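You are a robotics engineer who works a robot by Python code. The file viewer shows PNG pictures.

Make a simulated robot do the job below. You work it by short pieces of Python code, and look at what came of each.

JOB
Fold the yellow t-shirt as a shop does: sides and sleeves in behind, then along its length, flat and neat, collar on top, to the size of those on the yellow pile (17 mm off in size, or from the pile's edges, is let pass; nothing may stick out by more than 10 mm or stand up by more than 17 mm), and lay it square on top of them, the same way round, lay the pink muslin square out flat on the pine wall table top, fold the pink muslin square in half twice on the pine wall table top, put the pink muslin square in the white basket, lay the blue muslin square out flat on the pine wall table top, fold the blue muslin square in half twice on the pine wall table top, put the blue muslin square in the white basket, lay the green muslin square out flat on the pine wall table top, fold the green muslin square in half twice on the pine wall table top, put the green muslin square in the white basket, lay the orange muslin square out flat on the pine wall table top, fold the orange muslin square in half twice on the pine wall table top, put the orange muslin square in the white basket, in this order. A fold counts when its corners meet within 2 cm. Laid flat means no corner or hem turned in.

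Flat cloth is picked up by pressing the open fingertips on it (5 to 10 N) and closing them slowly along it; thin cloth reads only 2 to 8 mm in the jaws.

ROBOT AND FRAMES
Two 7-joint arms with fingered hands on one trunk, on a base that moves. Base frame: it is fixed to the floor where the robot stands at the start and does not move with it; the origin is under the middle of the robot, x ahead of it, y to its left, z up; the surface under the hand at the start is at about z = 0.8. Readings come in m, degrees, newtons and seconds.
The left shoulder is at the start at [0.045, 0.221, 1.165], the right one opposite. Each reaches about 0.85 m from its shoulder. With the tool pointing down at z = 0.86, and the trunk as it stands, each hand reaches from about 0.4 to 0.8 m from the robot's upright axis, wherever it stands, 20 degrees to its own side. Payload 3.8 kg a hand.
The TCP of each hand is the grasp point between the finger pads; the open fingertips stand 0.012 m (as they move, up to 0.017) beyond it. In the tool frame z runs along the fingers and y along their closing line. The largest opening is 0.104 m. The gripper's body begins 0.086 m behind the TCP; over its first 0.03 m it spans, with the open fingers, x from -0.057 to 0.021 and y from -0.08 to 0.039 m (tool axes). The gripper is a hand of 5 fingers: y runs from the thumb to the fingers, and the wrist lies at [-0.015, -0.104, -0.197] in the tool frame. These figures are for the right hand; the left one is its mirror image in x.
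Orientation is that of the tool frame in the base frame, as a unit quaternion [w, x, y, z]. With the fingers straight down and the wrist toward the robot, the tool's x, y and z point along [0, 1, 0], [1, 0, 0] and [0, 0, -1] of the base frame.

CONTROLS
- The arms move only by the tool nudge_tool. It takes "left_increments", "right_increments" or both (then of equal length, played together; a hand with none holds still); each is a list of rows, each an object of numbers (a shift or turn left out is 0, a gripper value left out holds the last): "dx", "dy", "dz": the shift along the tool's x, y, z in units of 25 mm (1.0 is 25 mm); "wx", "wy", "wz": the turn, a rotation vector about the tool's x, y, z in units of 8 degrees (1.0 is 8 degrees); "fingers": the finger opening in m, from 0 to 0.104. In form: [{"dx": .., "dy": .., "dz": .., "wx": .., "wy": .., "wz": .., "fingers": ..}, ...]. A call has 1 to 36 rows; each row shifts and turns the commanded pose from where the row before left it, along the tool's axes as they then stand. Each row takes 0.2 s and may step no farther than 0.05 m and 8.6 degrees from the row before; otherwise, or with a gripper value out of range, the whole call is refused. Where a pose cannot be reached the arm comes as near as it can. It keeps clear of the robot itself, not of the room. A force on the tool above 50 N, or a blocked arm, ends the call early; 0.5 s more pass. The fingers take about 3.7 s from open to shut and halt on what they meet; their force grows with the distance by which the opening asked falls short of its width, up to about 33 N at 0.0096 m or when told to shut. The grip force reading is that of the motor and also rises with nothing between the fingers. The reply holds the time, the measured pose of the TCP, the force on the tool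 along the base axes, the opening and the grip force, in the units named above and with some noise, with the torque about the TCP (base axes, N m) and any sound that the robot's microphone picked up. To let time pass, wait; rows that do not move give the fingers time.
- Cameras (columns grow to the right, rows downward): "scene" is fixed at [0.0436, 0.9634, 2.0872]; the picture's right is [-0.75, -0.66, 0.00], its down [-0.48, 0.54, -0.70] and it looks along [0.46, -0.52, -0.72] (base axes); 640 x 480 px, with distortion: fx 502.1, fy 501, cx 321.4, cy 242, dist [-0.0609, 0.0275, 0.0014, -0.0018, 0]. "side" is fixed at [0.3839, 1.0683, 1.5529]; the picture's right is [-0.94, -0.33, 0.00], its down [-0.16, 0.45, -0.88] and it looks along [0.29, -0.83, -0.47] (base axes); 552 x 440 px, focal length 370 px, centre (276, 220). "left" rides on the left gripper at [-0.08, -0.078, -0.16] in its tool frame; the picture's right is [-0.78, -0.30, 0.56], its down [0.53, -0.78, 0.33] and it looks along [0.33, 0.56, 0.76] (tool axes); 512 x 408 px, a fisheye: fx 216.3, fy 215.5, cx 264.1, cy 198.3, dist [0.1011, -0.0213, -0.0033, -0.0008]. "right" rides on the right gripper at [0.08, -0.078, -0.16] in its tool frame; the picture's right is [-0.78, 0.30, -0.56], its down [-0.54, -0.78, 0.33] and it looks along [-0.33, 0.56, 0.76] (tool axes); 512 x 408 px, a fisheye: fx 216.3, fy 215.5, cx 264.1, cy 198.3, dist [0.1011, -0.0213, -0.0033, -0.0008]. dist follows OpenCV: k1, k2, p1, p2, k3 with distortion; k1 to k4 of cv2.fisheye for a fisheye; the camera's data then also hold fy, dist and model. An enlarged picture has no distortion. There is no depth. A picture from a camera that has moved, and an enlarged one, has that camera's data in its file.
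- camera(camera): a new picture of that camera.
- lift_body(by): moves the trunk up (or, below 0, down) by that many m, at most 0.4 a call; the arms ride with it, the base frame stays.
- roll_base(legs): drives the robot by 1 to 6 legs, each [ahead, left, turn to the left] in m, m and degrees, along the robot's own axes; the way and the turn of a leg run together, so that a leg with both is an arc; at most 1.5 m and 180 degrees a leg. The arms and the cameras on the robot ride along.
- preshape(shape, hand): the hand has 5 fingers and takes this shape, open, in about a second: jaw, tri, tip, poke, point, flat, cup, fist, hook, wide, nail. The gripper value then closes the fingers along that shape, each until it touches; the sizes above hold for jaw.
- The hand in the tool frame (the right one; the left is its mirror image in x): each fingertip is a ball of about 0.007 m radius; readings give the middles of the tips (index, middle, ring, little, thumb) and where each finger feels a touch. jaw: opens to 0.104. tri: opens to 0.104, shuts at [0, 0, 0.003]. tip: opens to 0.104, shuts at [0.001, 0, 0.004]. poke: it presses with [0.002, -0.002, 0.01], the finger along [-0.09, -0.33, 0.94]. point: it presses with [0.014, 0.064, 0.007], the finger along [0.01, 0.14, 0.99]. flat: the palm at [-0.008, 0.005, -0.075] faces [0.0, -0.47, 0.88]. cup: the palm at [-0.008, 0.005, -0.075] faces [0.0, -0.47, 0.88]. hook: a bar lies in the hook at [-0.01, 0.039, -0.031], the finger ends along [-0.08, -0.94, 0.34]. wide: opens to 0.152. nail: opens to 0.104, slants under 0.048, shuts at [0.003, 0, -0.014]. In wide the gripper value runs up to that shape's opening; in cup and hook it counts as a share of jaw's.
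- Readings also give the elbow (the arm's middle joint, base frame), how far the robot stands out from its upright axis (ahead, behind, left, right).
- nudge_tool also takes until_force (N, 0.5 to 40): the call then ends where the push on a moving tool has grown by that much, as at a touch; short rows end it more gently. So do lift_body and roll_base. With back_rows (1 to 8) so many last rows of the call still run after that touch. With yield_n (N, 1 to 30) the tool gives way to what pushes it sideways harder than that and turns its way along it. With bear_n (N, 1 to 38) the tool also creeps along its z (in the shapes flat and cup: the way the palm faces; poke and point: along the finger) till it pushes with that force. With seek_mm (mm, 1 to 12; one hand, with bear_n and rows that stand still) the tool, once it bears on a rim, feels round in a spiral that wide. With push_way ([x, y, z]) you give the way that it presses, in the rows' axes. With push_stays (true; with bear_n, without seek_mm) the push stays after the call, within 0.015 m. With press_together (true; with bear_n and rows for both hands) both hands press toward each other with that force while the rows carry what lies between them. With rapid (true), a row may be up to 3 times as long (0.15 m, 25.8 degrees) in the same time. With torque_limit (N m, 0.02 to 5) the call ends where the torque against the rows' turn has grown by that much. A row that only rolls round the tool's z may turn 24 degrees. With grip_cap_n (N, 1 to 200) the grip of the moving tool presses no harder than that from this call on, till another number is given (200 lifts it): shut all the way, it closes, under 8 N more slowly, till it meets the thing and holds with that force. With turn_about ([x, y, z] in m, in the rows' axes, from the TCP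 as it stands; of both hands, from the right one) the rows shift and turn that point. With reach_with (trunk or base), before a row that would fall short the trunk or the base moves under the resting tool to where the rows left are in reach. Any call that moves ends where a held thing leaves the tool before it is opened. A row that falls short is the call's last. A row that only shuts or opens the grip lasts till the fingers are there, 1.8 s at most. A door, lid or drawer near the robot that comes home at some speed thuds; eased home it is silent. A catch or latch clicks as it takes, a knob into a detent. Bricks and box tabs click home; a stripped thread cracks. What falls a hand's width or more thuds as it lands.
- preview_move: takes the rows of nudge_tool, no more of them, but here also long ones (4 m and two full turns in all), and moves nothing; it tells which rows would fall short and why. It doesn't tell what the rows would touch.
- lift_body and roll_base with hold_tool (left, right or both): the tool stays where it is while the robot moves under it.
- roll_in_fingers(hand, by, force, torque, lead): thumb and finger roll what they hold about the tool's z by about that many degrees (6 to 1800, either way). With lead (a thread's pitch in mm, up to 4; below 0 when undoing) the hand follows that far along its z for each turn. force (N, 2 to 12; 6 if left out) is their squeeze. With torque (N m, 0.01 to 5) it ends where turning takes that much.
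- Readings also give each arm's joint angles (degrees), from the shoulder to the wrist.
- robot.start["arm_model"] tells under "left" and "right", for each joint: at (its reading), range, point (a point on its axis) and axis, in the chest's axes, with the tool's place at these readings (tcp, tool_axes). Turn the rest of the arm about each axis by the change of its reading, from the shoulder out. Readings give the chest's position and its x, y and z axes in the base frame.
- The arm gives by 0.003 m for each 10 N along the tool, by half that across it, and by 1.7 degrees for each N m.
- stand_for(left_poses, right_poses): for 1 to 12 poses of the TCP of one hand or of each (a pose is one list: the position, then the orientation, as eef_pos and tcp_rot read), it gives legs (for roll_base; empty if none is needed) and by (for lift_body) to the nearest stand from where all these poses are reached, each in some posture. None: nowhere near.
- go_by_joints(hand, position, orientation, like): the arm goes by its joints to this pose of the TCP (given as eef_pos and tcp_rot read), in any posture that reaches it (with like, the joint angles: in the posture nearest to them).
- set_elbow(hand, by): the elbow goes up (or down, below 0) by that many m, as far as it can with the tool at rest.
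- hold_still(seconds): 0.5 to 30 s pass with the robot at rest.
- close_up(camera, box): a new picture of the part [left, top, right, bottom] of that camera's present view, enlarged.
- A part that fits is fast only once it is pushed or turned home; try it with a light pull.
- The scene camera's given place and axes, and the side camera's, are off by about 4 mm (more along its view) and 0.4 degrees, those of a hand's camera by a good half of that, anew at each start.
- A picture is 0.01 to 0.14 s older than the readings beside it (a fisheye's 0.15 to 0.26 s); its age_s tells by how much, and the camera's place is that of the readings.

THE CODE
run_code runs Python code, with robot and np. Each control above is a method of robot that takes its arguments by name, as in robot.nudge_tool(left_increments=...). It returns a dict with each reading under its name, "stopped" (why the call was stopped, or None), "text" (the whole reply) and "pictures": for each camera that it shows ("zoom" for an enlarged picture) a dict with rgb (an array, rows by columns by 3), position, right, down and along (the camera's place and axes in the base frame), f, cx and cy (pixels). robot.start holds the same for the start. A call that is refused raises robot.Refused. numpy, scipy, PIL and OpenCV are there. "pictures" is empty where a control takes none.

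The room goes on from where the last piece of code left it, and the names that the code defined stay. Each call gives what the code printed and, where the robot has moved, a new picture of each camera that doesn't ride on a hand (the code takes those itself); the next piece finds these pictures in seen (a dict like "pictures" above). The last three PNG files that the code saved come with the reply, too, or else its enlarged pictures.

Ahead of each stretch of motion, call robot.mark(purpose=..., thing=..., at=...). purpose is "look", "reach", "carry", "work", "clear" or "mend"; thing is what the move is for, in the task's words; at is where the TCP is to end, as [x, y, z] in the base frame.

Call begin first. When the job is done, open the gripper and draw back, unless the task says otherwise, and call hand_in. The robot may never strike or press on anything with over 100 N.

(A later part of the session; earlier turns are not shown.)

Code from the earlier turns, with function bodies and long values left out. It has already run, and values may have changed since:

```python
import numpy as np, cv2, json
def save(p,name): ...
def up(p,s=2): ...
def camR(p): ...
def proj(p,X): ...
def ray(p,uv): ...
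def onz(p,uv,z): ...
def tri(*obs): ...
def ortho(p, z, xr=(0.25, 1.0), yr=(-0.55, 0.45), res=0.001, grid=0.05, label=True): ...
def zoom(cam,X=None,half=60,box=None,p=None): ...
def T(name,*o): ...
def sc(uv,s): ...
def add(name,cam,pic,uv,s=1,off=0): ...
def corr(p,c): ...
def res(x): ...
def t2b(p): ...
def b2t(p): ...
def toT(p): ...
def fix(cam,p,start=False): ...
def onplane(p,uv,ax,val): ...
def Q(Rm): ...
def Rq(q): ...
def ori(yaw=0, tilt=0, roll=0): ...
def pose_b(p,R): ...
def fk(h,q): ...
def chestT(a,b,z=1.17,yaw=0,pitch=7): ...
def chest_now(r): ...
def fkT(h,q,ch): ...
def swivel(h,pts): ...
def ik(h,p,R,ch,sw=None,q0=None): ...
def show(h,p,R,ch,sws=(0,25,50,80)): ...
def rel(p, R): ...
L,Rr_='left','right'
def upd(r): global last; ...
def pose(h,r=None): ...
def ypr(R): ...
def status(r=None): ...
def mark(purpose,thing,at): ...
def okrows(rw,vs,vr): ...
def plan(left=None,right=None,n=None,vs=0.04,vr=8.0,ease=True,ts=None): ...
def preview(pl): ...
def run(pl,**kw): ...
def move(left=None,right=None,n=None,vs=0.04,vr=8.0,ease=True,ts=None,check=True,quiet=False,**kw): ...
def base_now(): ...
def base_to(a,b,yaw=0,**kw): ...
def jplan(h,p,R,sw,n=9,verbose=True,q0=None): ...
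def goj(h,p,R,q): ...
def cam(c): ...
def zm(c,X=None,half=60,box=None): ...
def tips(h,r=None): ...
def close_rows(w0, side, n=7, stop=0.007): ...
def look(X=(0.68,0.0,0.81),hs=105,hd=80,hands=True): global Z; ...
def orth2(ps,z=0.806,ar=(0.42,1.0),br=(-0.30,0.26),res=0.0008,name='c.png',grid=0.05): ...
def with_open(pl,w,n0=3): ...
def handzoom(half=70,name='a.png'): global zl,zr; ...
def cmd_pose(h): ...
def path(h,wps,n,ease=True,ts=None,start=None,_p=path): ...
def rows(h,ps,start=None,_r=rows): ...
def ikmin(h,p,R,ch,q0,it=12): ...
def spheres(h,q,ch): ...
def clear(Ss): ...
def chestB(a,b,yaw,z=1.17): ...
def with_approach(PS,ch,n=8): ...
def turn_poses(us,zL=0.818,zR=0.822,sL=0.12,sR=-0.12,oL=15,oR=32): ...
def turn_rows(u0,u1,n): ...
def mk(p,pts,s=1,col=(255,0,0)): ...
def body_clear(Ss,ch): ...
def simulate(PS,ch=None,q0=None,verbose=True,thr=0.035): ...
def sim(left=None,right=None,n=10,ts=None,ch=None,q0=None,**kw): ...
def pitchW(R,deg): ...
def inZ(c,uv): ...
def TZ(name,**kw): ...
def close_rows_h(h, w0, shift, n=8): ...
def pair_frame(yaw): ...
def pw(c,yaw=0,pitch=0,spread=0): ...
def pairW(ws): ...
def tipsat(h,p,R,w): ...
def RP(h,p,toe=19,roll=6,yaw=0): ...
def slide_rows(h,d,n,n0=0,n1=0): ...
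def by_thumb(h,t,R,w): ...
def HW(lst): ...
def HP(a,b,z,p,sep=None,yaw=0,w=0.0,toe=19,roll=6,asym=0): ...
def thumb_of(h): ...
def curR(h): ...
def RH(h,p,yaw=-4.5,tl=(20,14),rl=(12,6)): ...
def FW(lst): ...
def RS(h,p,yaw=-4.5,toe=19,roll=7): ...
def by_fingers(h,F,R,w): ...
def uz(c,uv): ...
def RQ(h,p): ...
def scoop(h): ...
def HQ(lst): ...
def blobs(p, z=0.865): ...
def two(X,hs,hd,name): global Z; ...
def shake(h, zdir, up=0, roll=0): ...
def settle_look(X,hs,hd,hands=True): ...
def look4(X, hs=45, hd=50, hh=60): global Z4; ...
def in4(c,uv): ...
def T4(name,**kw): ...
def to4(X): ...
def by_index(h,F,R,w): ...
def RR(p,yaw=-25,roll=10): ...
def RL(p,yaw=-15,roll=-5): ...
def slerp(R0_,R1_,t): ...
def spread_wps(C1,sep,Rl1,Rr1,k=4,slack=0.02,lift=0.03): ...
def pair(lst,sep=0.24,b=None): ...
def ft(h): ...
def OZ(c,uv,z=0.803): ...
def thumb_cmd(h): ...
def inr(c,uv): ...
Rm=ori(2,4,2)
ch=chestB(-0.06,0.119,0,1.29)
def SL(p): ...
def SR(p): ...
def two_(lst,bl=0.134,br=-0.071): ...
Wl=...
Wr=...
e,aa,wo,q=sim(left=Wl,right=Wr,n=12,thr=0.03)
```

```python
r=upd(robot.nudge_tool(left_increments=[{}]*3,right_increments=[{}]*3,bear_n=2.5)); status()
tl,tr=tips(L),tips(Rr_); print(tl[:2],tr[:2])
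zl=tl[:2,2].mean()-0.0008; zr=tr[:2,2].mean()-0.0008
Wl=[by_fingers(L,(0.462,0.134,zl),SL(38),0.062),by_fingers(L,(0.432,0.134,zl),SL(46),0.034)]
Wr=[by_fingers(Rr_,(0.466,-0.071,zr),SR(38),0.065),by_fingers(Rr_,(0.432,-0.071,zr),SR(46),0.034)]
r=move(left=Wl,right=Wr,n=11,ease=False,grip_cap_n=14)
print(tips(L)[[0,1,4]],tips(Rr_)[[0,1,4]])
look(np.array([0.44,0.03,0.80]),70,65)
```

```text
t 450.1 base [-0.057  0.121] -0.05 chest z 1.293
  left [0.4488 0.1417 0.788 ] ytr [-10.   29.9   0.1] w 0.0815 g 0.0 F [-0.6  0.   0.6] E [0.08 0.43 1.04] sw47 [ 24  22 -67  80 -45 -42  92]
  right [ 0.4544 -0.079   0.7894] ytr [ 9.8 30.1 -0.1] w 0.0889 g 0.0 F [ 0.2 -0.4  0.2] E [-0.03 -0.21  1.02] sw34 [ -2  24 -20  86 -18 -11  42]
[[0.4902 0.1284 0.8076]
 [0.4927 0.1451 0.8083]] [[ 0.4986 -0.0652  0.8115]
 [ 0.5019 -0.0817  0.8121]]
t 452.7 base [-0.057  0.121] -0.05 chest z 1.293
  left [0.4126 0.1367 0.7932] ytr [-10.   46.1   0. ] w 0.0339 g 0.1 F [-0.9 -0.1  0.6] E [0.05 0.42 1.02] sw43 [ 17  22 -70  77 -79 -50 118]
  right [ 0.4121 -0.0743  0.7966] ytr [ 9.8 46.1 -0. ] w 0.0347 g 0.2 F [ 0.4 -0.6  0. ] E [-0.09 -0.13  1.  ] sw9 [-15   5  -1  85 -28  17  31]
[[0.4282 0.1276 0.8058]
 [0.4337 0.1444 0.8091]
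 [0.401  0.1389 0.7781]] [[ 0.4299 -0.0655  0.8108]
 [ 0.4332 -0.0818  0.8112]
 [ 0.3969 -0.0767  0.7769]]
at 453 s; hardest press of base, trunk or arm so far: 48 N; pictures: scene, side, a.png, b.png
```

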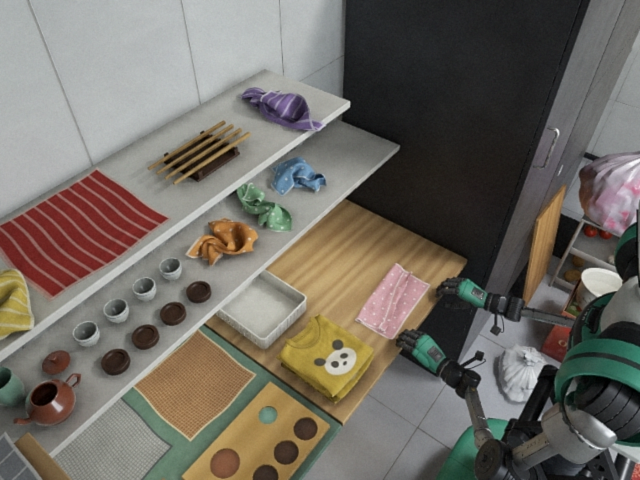

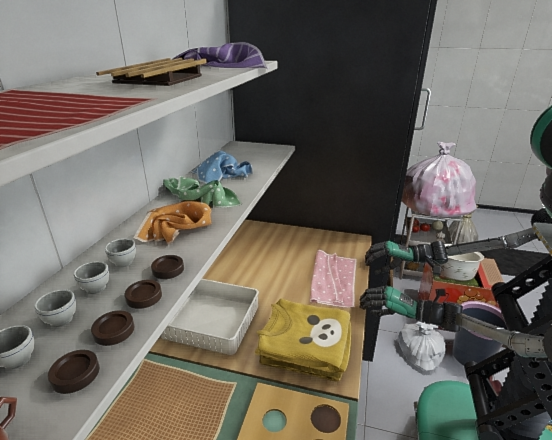

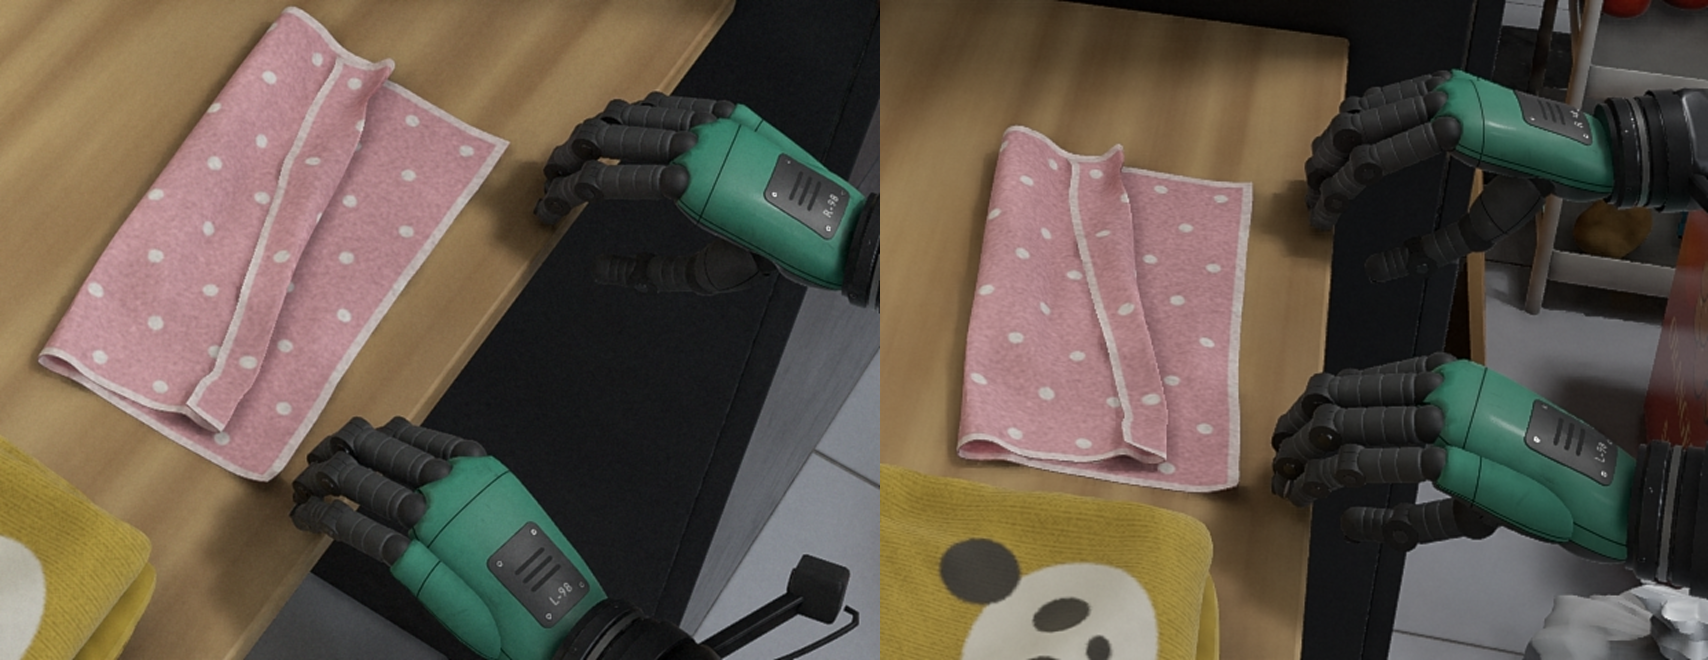

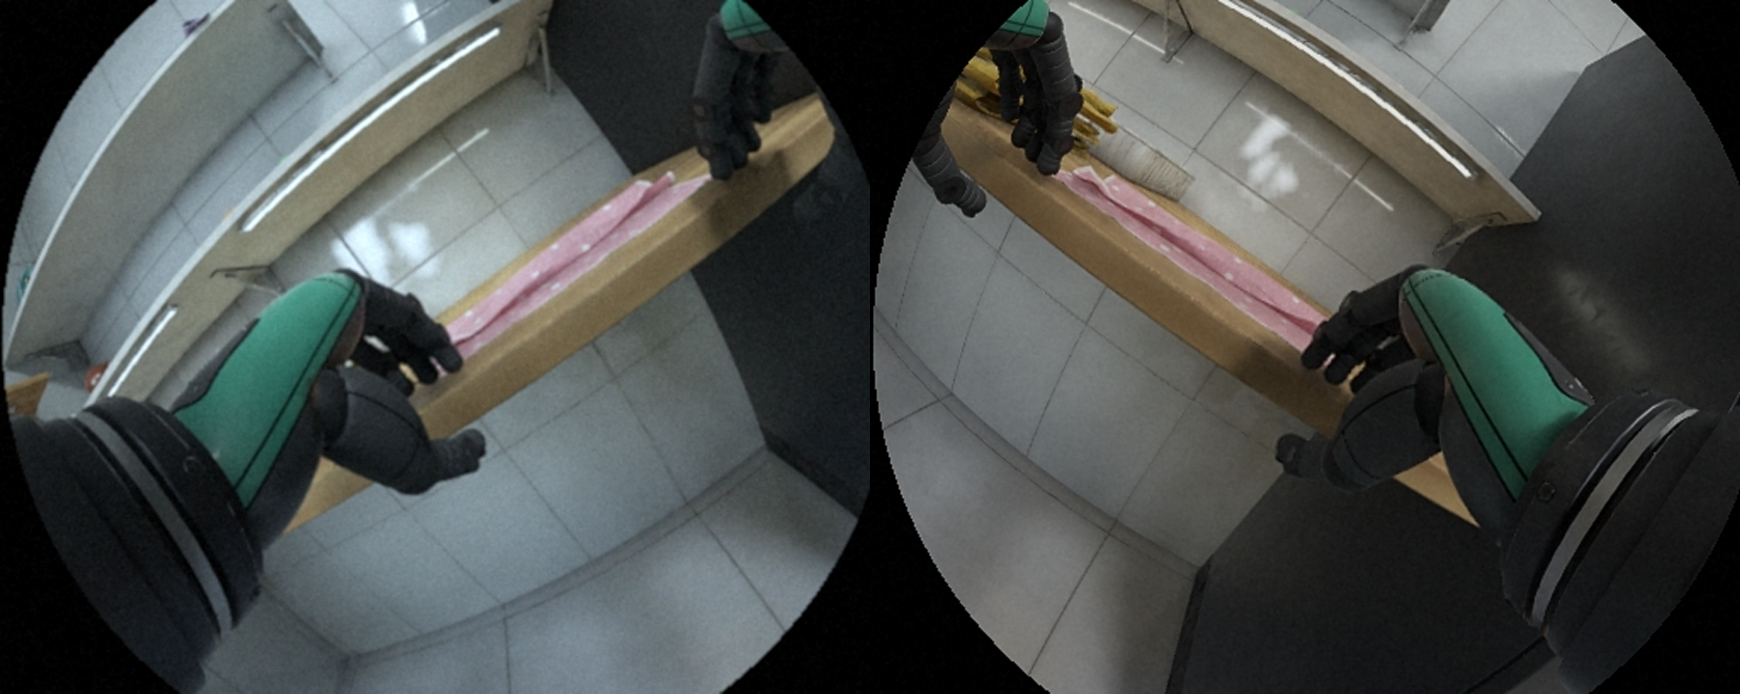

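```python
Wl=[by_fingers(L,(0.450,0.134,0.822),SL(40),0.06),by_fingers(L,(0.478,0.134,0.8135),SL(35),0.085),by_fingers(L,(0.492,0.134,0.8095),SL(35),0.088),by_fingers(L,(0.492,0.134,0.8050),SL(35),0.088)]
Wr=[by_fingers(Rr_,(0.450,-0.071,0.822),SR(40),0.06),by_fingers(Rr_,(0.480,-0.071,0.820),SR(35),0.088),by_fingers(Rr_,(0.498,-0.071,0.814),SR(35),0.092),by_fingers(Rr_,(0.498,-0.071,0.8078),SR(35),0.092)]
print(tipsat(L,*Wl[-1])[4],tipsat(Rr_,*Wr[-1])[4])
r=move(left=Wl,right=Wr,n=15,ease=False,ts=[0.35,0.68,0.85,1.0])
print(tips(L)[[0,1,4]],tips(Rr_)[[0,1,4]]); ft(L); ft(Rr_)
look(np.array([0.46,0.03,0.80]),70,65)
```

```text
[0.408 0.149 0.748] [ 0.411 -0.086  0.748]
t 456.2 base [-0.057  0.121] -0.05 chest z 1.293
  left [0.4491 0.1417 0.7789] ytr [-10.   35.3  -0.2] w 0.0896 g 0.2 F [-0.9 -0.1  1.1] E [0.07 0.42 1.03] sw44 [ 21  20 -65  75 -60 -40 104]
  right [ 0.4532 -0.0781  0.7817] ytr [10.  35.1 -0. ] w 0.0906 g 0.1 F [-0.  -0.6  2.2] E [-0.04 -0.18  1.01] sw25 [ -4  16 -13  82 -24  -1  39]
[[0.4905 0.1287 0.8053]
 [0.4944 0.1454 0.8047]
 [0.4092 0.1491 0.7459]] [[ 0.4973 -0.0633  0.8093]
 [ 0.5006 -0.0809  0.8097]
 [ 0.4113 -0.0865  0.749 ]]
    left_width: 0.0896
    left_gripper_force: 0.2
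    left_fingertips: [[-0.0057, 0.0503, 0.0033], [0.0114, 0.0508, 0.0043], [0.0274, 0.0511, 0.0012], [0.0422, 0.048, -0.0155], [0.0004, -0.0522, 0.0035]]
    right_width: 0.0906
    right_gripper_force: 0.1
    right_fingertips: [[0.0069, 0.0535, 0.0039], [-0.0111, 0.0539, 0.0037], [-0.0277, 0.0531, 0.0001], [-0.0432, 0.0502, -0.0165], [-0.001, -0.0537, 0.0022]]
at 456 s; hardest press of base, trunk or arm so far: 48 N; pictures: scene, side, a.png, b.png
```

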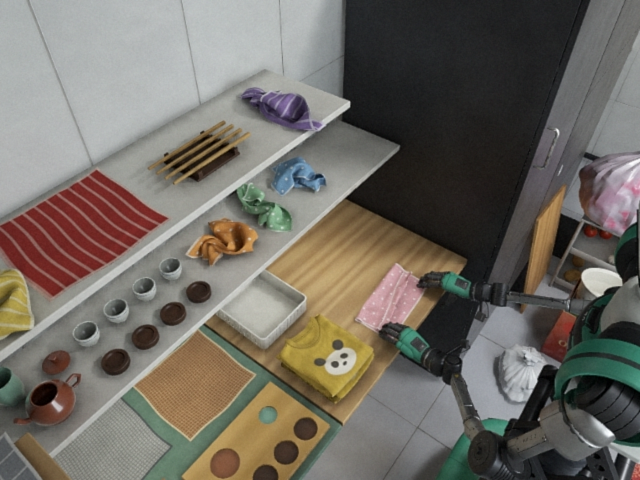

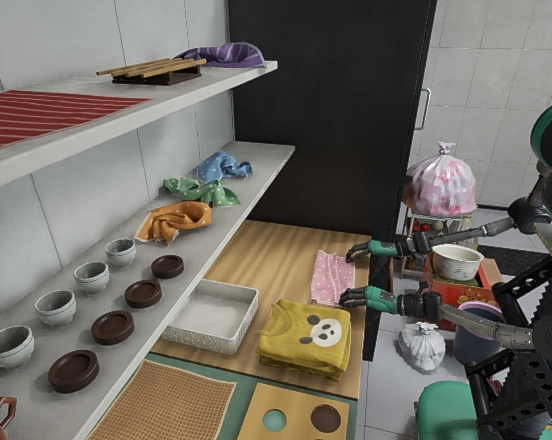

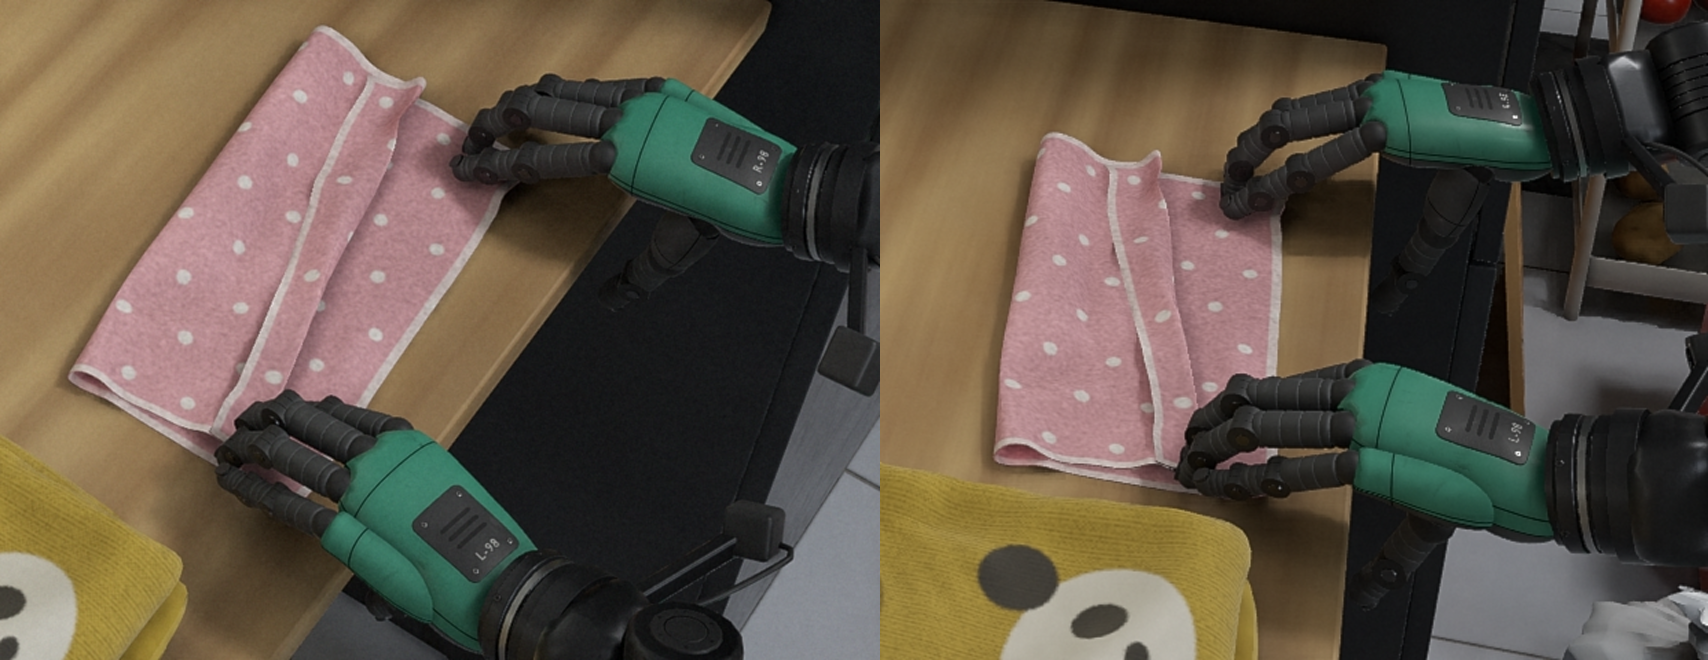

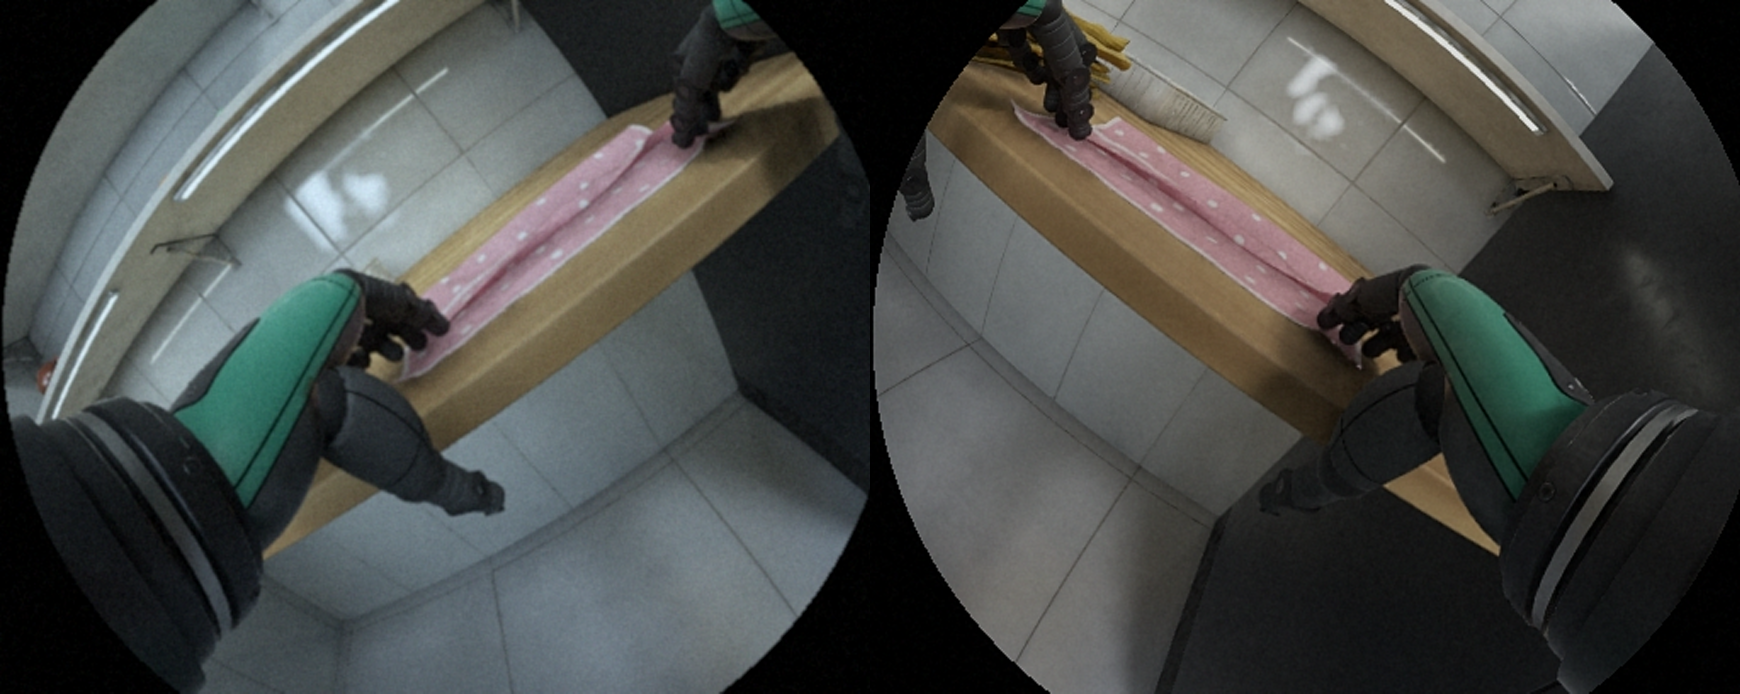

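```python
zl,zr=0.8028,0.8066
Wl=[by_fingers(L,(0.491,0.134,zl),SL(35),0.088),by_fingers(L,(0.462,0.134,zl),SL(40),0.064),by_fingers(L,(0.433,0.134,zl),SL(46),0.038)]
Wr=[by_fingers(Rr_,(0.497,-0.071,zr),SR(35),0.091),by_fingers(Rr_,(0.465,-0.071,zr),SR(40),0.066),by_fingers(Rr_,(0.433,-0.071,zr),SR(46),0.038)]
r=move(left=Wl,right=Wr,n=14,ease=False,ts=[1/14,0.53,1.0])
print(tips(L)[[0,1,4]],tips(Rr_)[[0,1,4]])
look(np.array([0.43,0.03,0.80]),70,65)
```

```text
t 459.8 base [-0.057  0.121] -0.05 chest z 1.293
  left [0.4123 0.1372 0.7877] ytr [-10.   45.5   0.2] w 0.0395 g 0.7 F [-0.9 -0.2  2.7] E [0.04 0.42 1.02] sw42 [ 17  21 -69  76 -80 -49 118]
  right [ 0.4129 -0.0749  0.791 ] ytr [10.3 46.   0.1] w 0.0427 g 3.0 F [ 0.4 -0.2  3.4] E [-0.09 -0.13  1.  ] sw11 [-14   6  -1  83 -27  18  30]
[[0.4326 0.127  0.8043]
 [0.4367 0.1441 0.8058]
 [0.3978 0.1395 0.7695]] [[ 0.4346 -0.0653  0.8093]
 [ 0.4382 -0.0815  0.8101]
 [ 0.3965 -0.0773  0.7698]]
at 460 s; hardest press of base, trunk or arm so far: 48 N; pictures: scene, side, a.png, b.png
```

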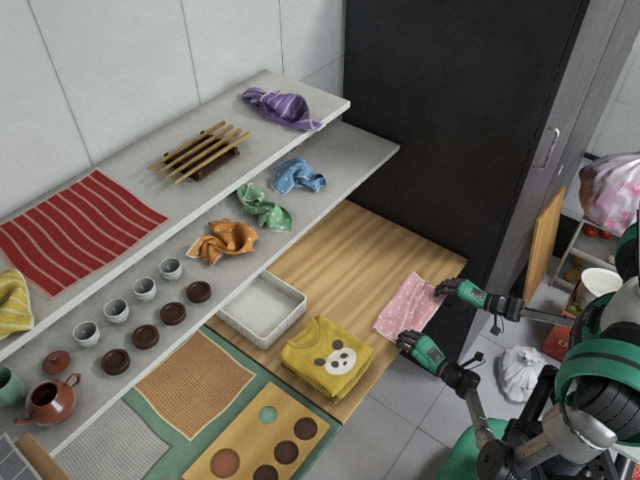

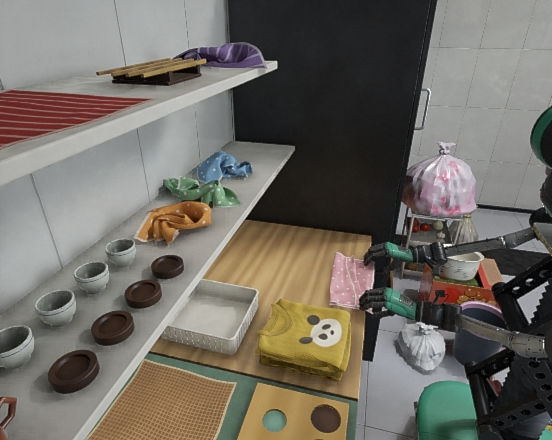

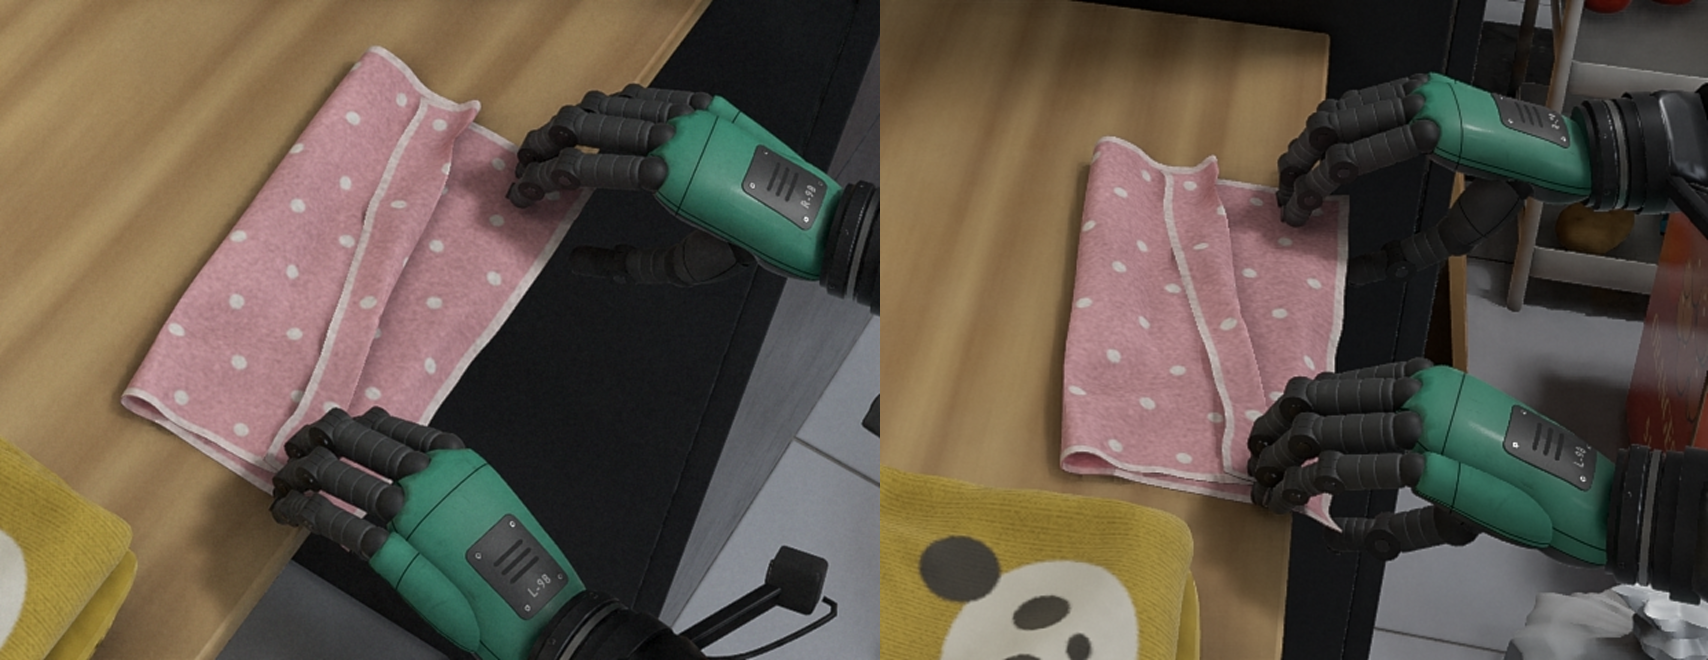

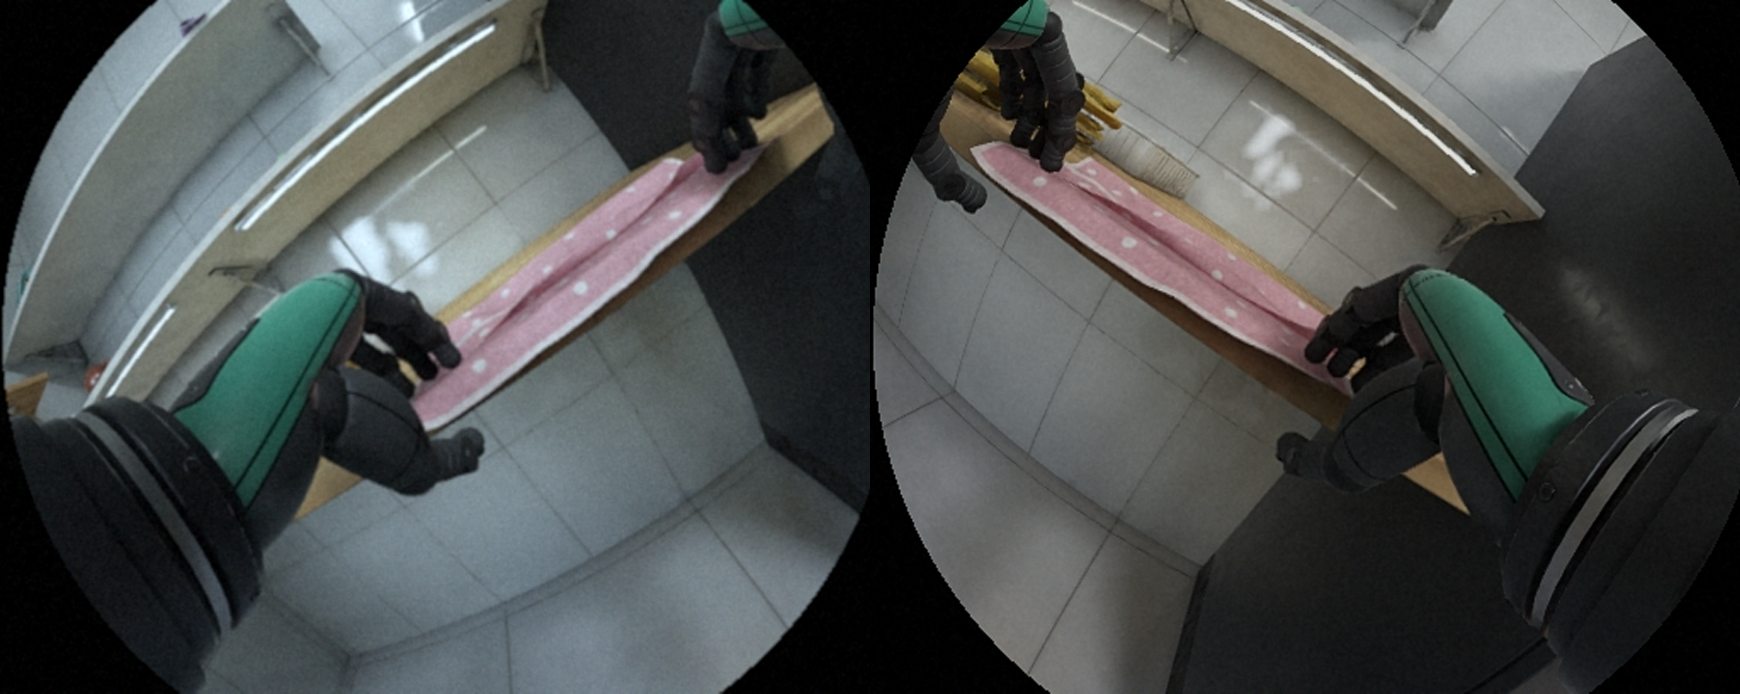

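```python
Wl=[by_fingers(L,(0.428,0.134,zl+0.001),SL(46),0.02),by_fingers(L,(0.428,0.134,zl+0.005),SL(46),0.009),by_fingers(L,(0.428,0.134,zl+0.009),SL(46),0.002)]
Wr=[by_fingers(Rr_,(0.428,-0.071,zr+0.001),SR(46),0.02),by_fingers(Rr_,(0.428,-0.071,zr+0.005),SR(46),0.009),by_fingers(Rr_,(0.428,-0.071,zr+0.009),SR(46),0.002)]
pl=plan(left=Wl,right=Wr,n=8,ease=False,ts=[0.5,0.78,1.0])
for k in pl: pl[k][-1]['fingers']=0.0; pl[k]+=[{'fingers':0.0}]*3
r=run(pl,grip_cap_n=14); status(); ft(L); ft(Rr_)
look4(np.array([0.42,0.137,0.805]),20,22,40)
```

```text
t 462.6 base [-0.057  0.121] -0.05 chest z 1.293
  left [0.4187 0.1361 0.8086] ytr [-10.   45.9  -0.1] w 0.0 g 6.3 F [-2.4 -0.2  0.7] E [0.05 0.43 1.03] sw43 [ 18  23 -69  80 -76 -49 115]
  right [ 0.4189 -0.0726  0.8134] ytr [10.2 45.8  0.3] w 0.0 g 13.9 F [-2.6 -0.3  1. ] E [-0.09 -0.14  1.  ] sw13 [-15   8  -3  88 -27  13  32]
    left_width: 0.0
    left_gripper_force: 6.3
    left_fingertips: [[-0.0057, 0.0044, 0.0035], [0.0106, 0.0026, 0.0045], [0.0281, 0.0001, 0.0006], [0.0413, 0.0021, -0.0114], [0.0001, -0.0076, 0.004]]
    left_touch: [-, -, -, -, [0.0017, -0.0058, 0.0103]]
    right_width: 0.0
    right_gripper_force: 13.9
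    right_fingertips: [[0.0071, -0.0022, 0.0007], [-0.0116, 0.0014, 0.0047], [-0.0271, 0.0002, 0.0007], [-0.043, 0.002, -0.0124], [-0.0004, -0.0068, 0.0025]]
at 463 s; hardest press of base, trunk or arm so far: 48 N; pictures: scene, side, a.png, b.png
```

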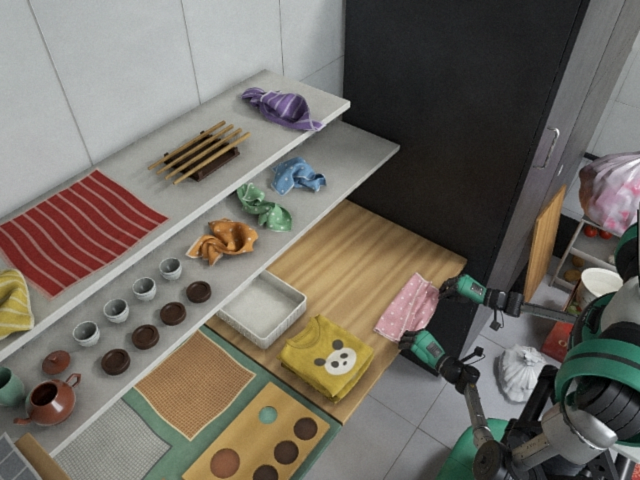

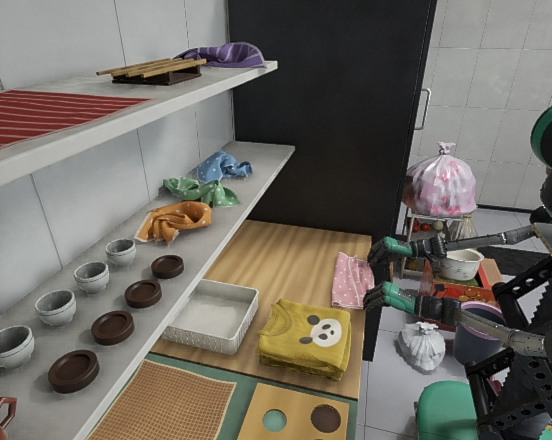

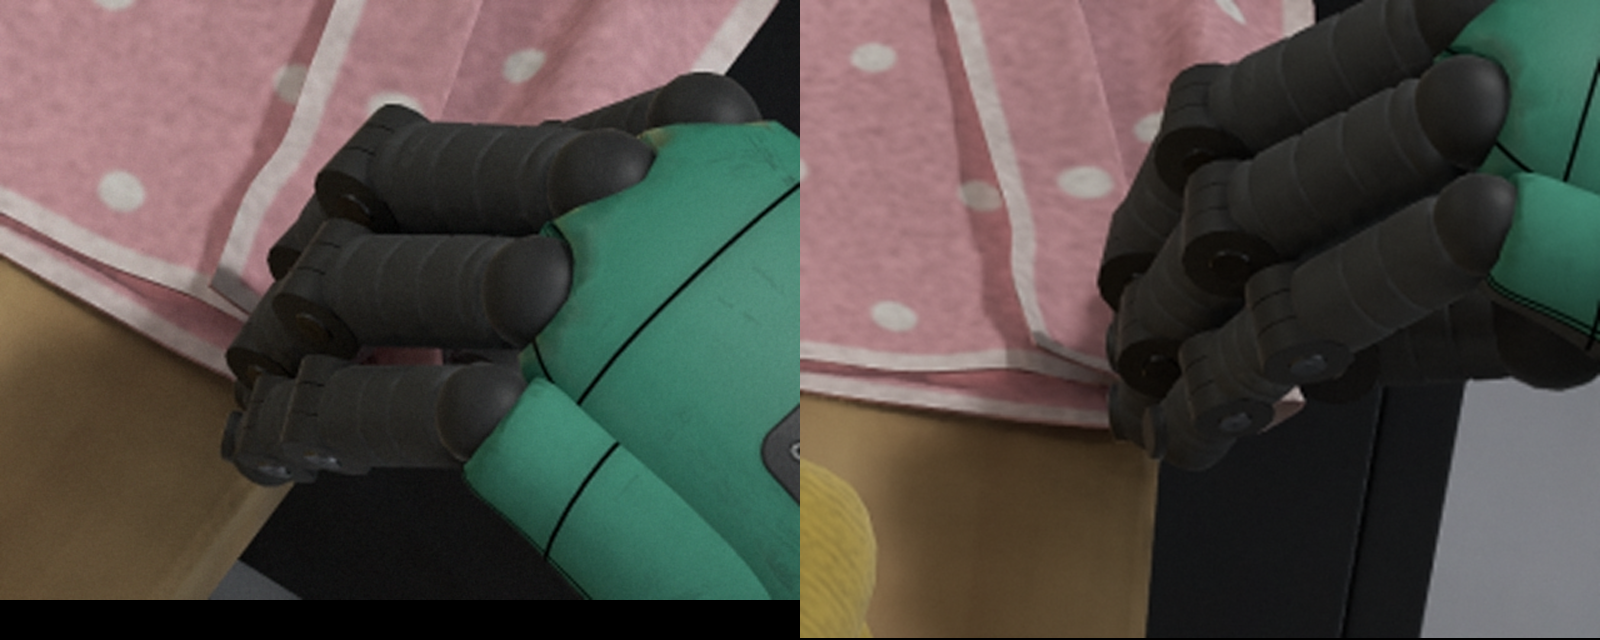

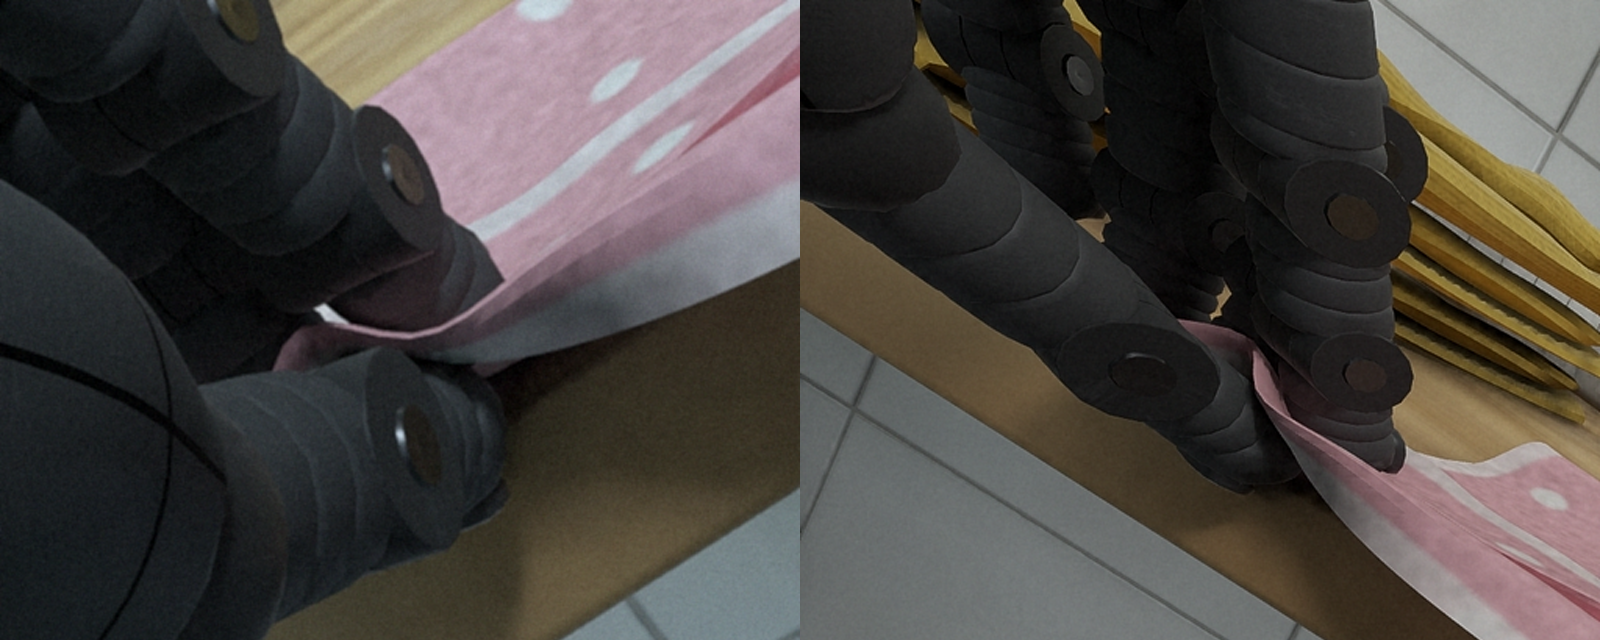

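```python
mark('mend','pink muslin square',(0.47,0.134,1.085))
W=two_([(0.417,0.83,45),(0.44,0.94,35),(0.47,1.085,22)],0.135,-0.072)
e,aa,wo,q=sim(**W,n=12,thr=0.03)
r=move(**W,n=13); ft(L); ft(Rr_)
look(np.array([0.48,0.03,0.93]),100,105)
```

```text
err {'left': 0, 'right': 0} arm-arm (0.045, 'cam', 'cam', 11) {}
   left [ 44.  25. -52. 114.   7. -78.  50.] sw47 E [0.16 0.45 1.1 ]
   right [ 23.  46. -23. 123.  26. -64.  33.] sw51 E [ 0.06 -0.3   1.11]
t 465.8 base [-0.057  0.121] -0.05 chest z 1.292
  left [0.4691 0.1339 1.0826] ytr [-10.3  22.2   0. ] w 0.0 g 13.5 F [-0.2 -0.2  0.3] E [0.16 0.45 1.1 ] sw47 [ 44  26 -52 115   7 -78  50]
  right [ 0.4707 -0.0708  1.0862] ytr [ 9.5 21.9 -0.1] w 0.0 g 14.3 F [ 0.3 -0.3  0. ] E [ 0.06 -0.3   1.1 ] sw49 [ 23  44 -22 123  25 -65  32]
    left_width: 0.0
    left_gripper_force: 13.5
    left_fingertips: [[-0.008, 0.0038, 0.0054], [0.0113, -0.0002, 0.0031], [0.0283, 0.0007, 0.0006], [0.0413, 0.0021, -0.0114], [-0.0009, -0.0062, 0.0032]]
    right_width: 0.0
    right_gripper_force: 14.3
    right_fingertips: [[0.0088, -0.0009, 0.0031], [-0.0116, 0.0014, 0.0047], [-0.0271, 0.0002, 0.0007], [-0.043, 0.002, -0.0124], [-0.0013, -0.003, 0.0017]]
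at 468 s; hardest press of base, trunk or arm so far: 48 N; pictures: scene, side, a.png, b.png
```

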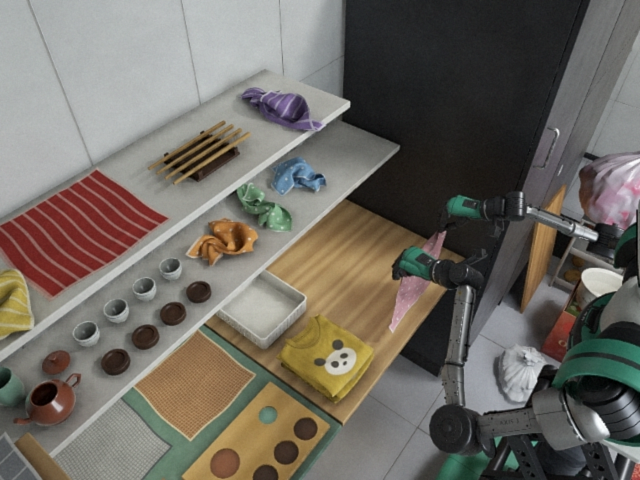

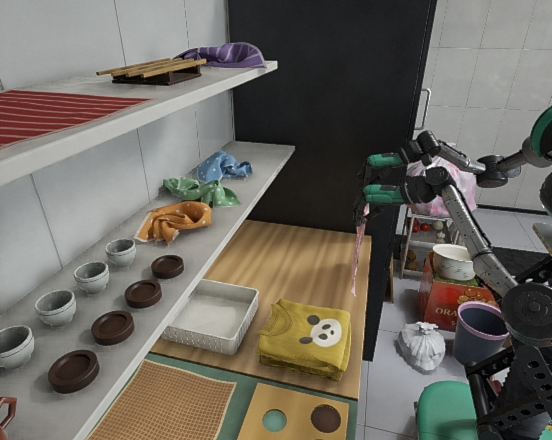

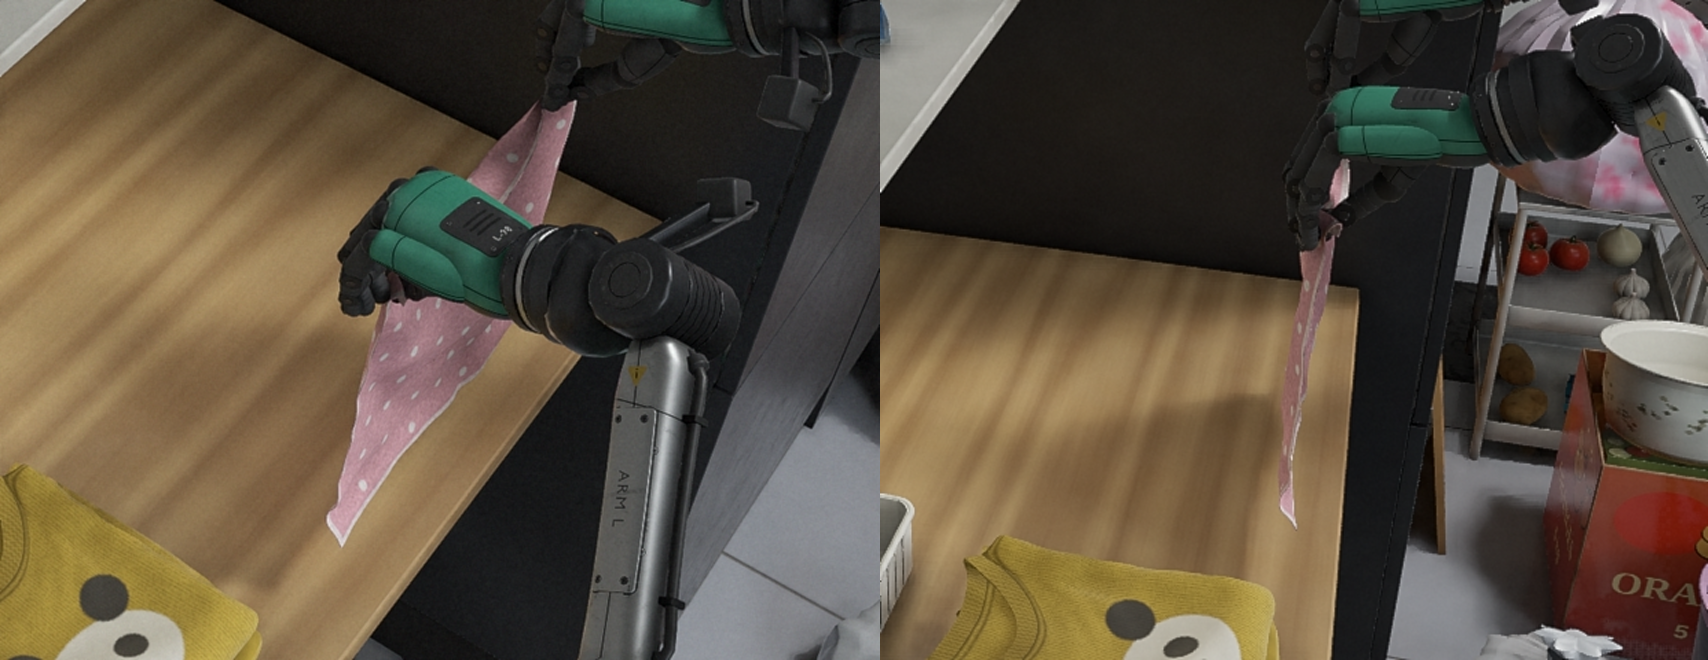

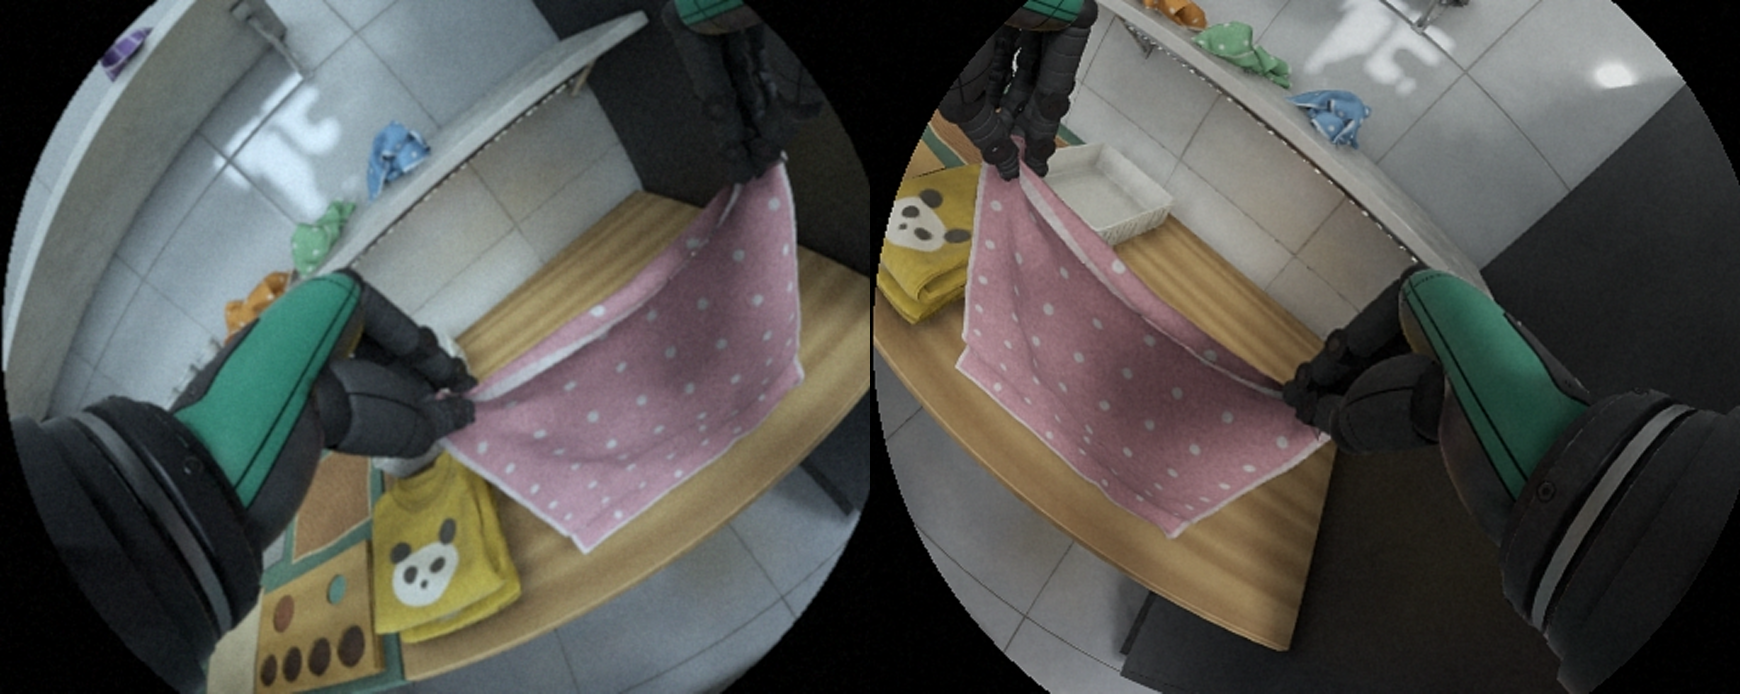

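```python
mark('work','pink muslin square',(0.52,0.136,0.82))
def two_(lst,bl,br): return dict(left=[((a,bl,z-0.0018),ori(-8,p,-2),0) for a,z,p in lst],right=[((a,br,z+0.0018),ori(8,p,2),0) for a,z,p in lst])
W=two_([(0.50,1.035,16),(0.565,0.975,10),(0.622,0.922,6),(0.60,0.908,2)],0.1365,-0.0735)
e,aa,wo,q=sim(**W,n=12,thr=0.03)
r=move(**W,n=15); ft(L); ft(Rr_)
look(np.array([0.56,0.03,0.84]),80,80)
```

```text
err {'left': 0.0001, 'right': 0} arm-arm (0.036, 'cam', 'cam', 11) {}
   left [ 56.   4. -53.  48.  24. -52.  33.] sw45 E [0.21 0.34 1.14]
   right [ 46.  21. -36.  61.  33. -54.  12.] sw41 E [ 0.17 -0.19  1.11]
t 471.0 base [-0.057  0.121] -0.05 chest z 1.293
  left [0.5997 0.1379 0.9069] ytr [-7.7  2.3 -2.2] w 0.0 g 14.2 F [ 0.1 -0.2  0.5] E [0.21 0.34 1.13] sw44 [ 55   4 -51  49  23 -52  33]
  right [ 0.5999 -0.0734  0.9108] ytr [8.1 2.2 1.8] w 0.0 g 14.3 F [ 0.3 -0.1  0.3] E [ 0.17 -0.19  1.11] sw40 [ 46  21 -35  61  32 -54  11]
    left_width: 0.0
    left_gripper_force: 14.2
    left_fingertips: [[-0.009, 0.0051, 0.0054], [0.0117, -0.0001, 0.0044], [0.0283, 0.0007, 0.0006], [0.0413, 0.0021, -0.0114], [-0.0006, -0.0048, 0.0035]]
    right_width: 0.0
    right_gripper_force: 14.3
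    right_fingertips: [[0.0088, -0.0009, 0.0031], [-0.0116, 0.0014, 0.0047], [-0.0271, 0.0002, 0.0007], [-0.043, 0.002, -0.0124], [-0.0013, -0.003, 0.0017]]
at 472 s; hardest press of base, trunk or arm so far: 48 N; pictures: scene, side, a.png, b.png
```

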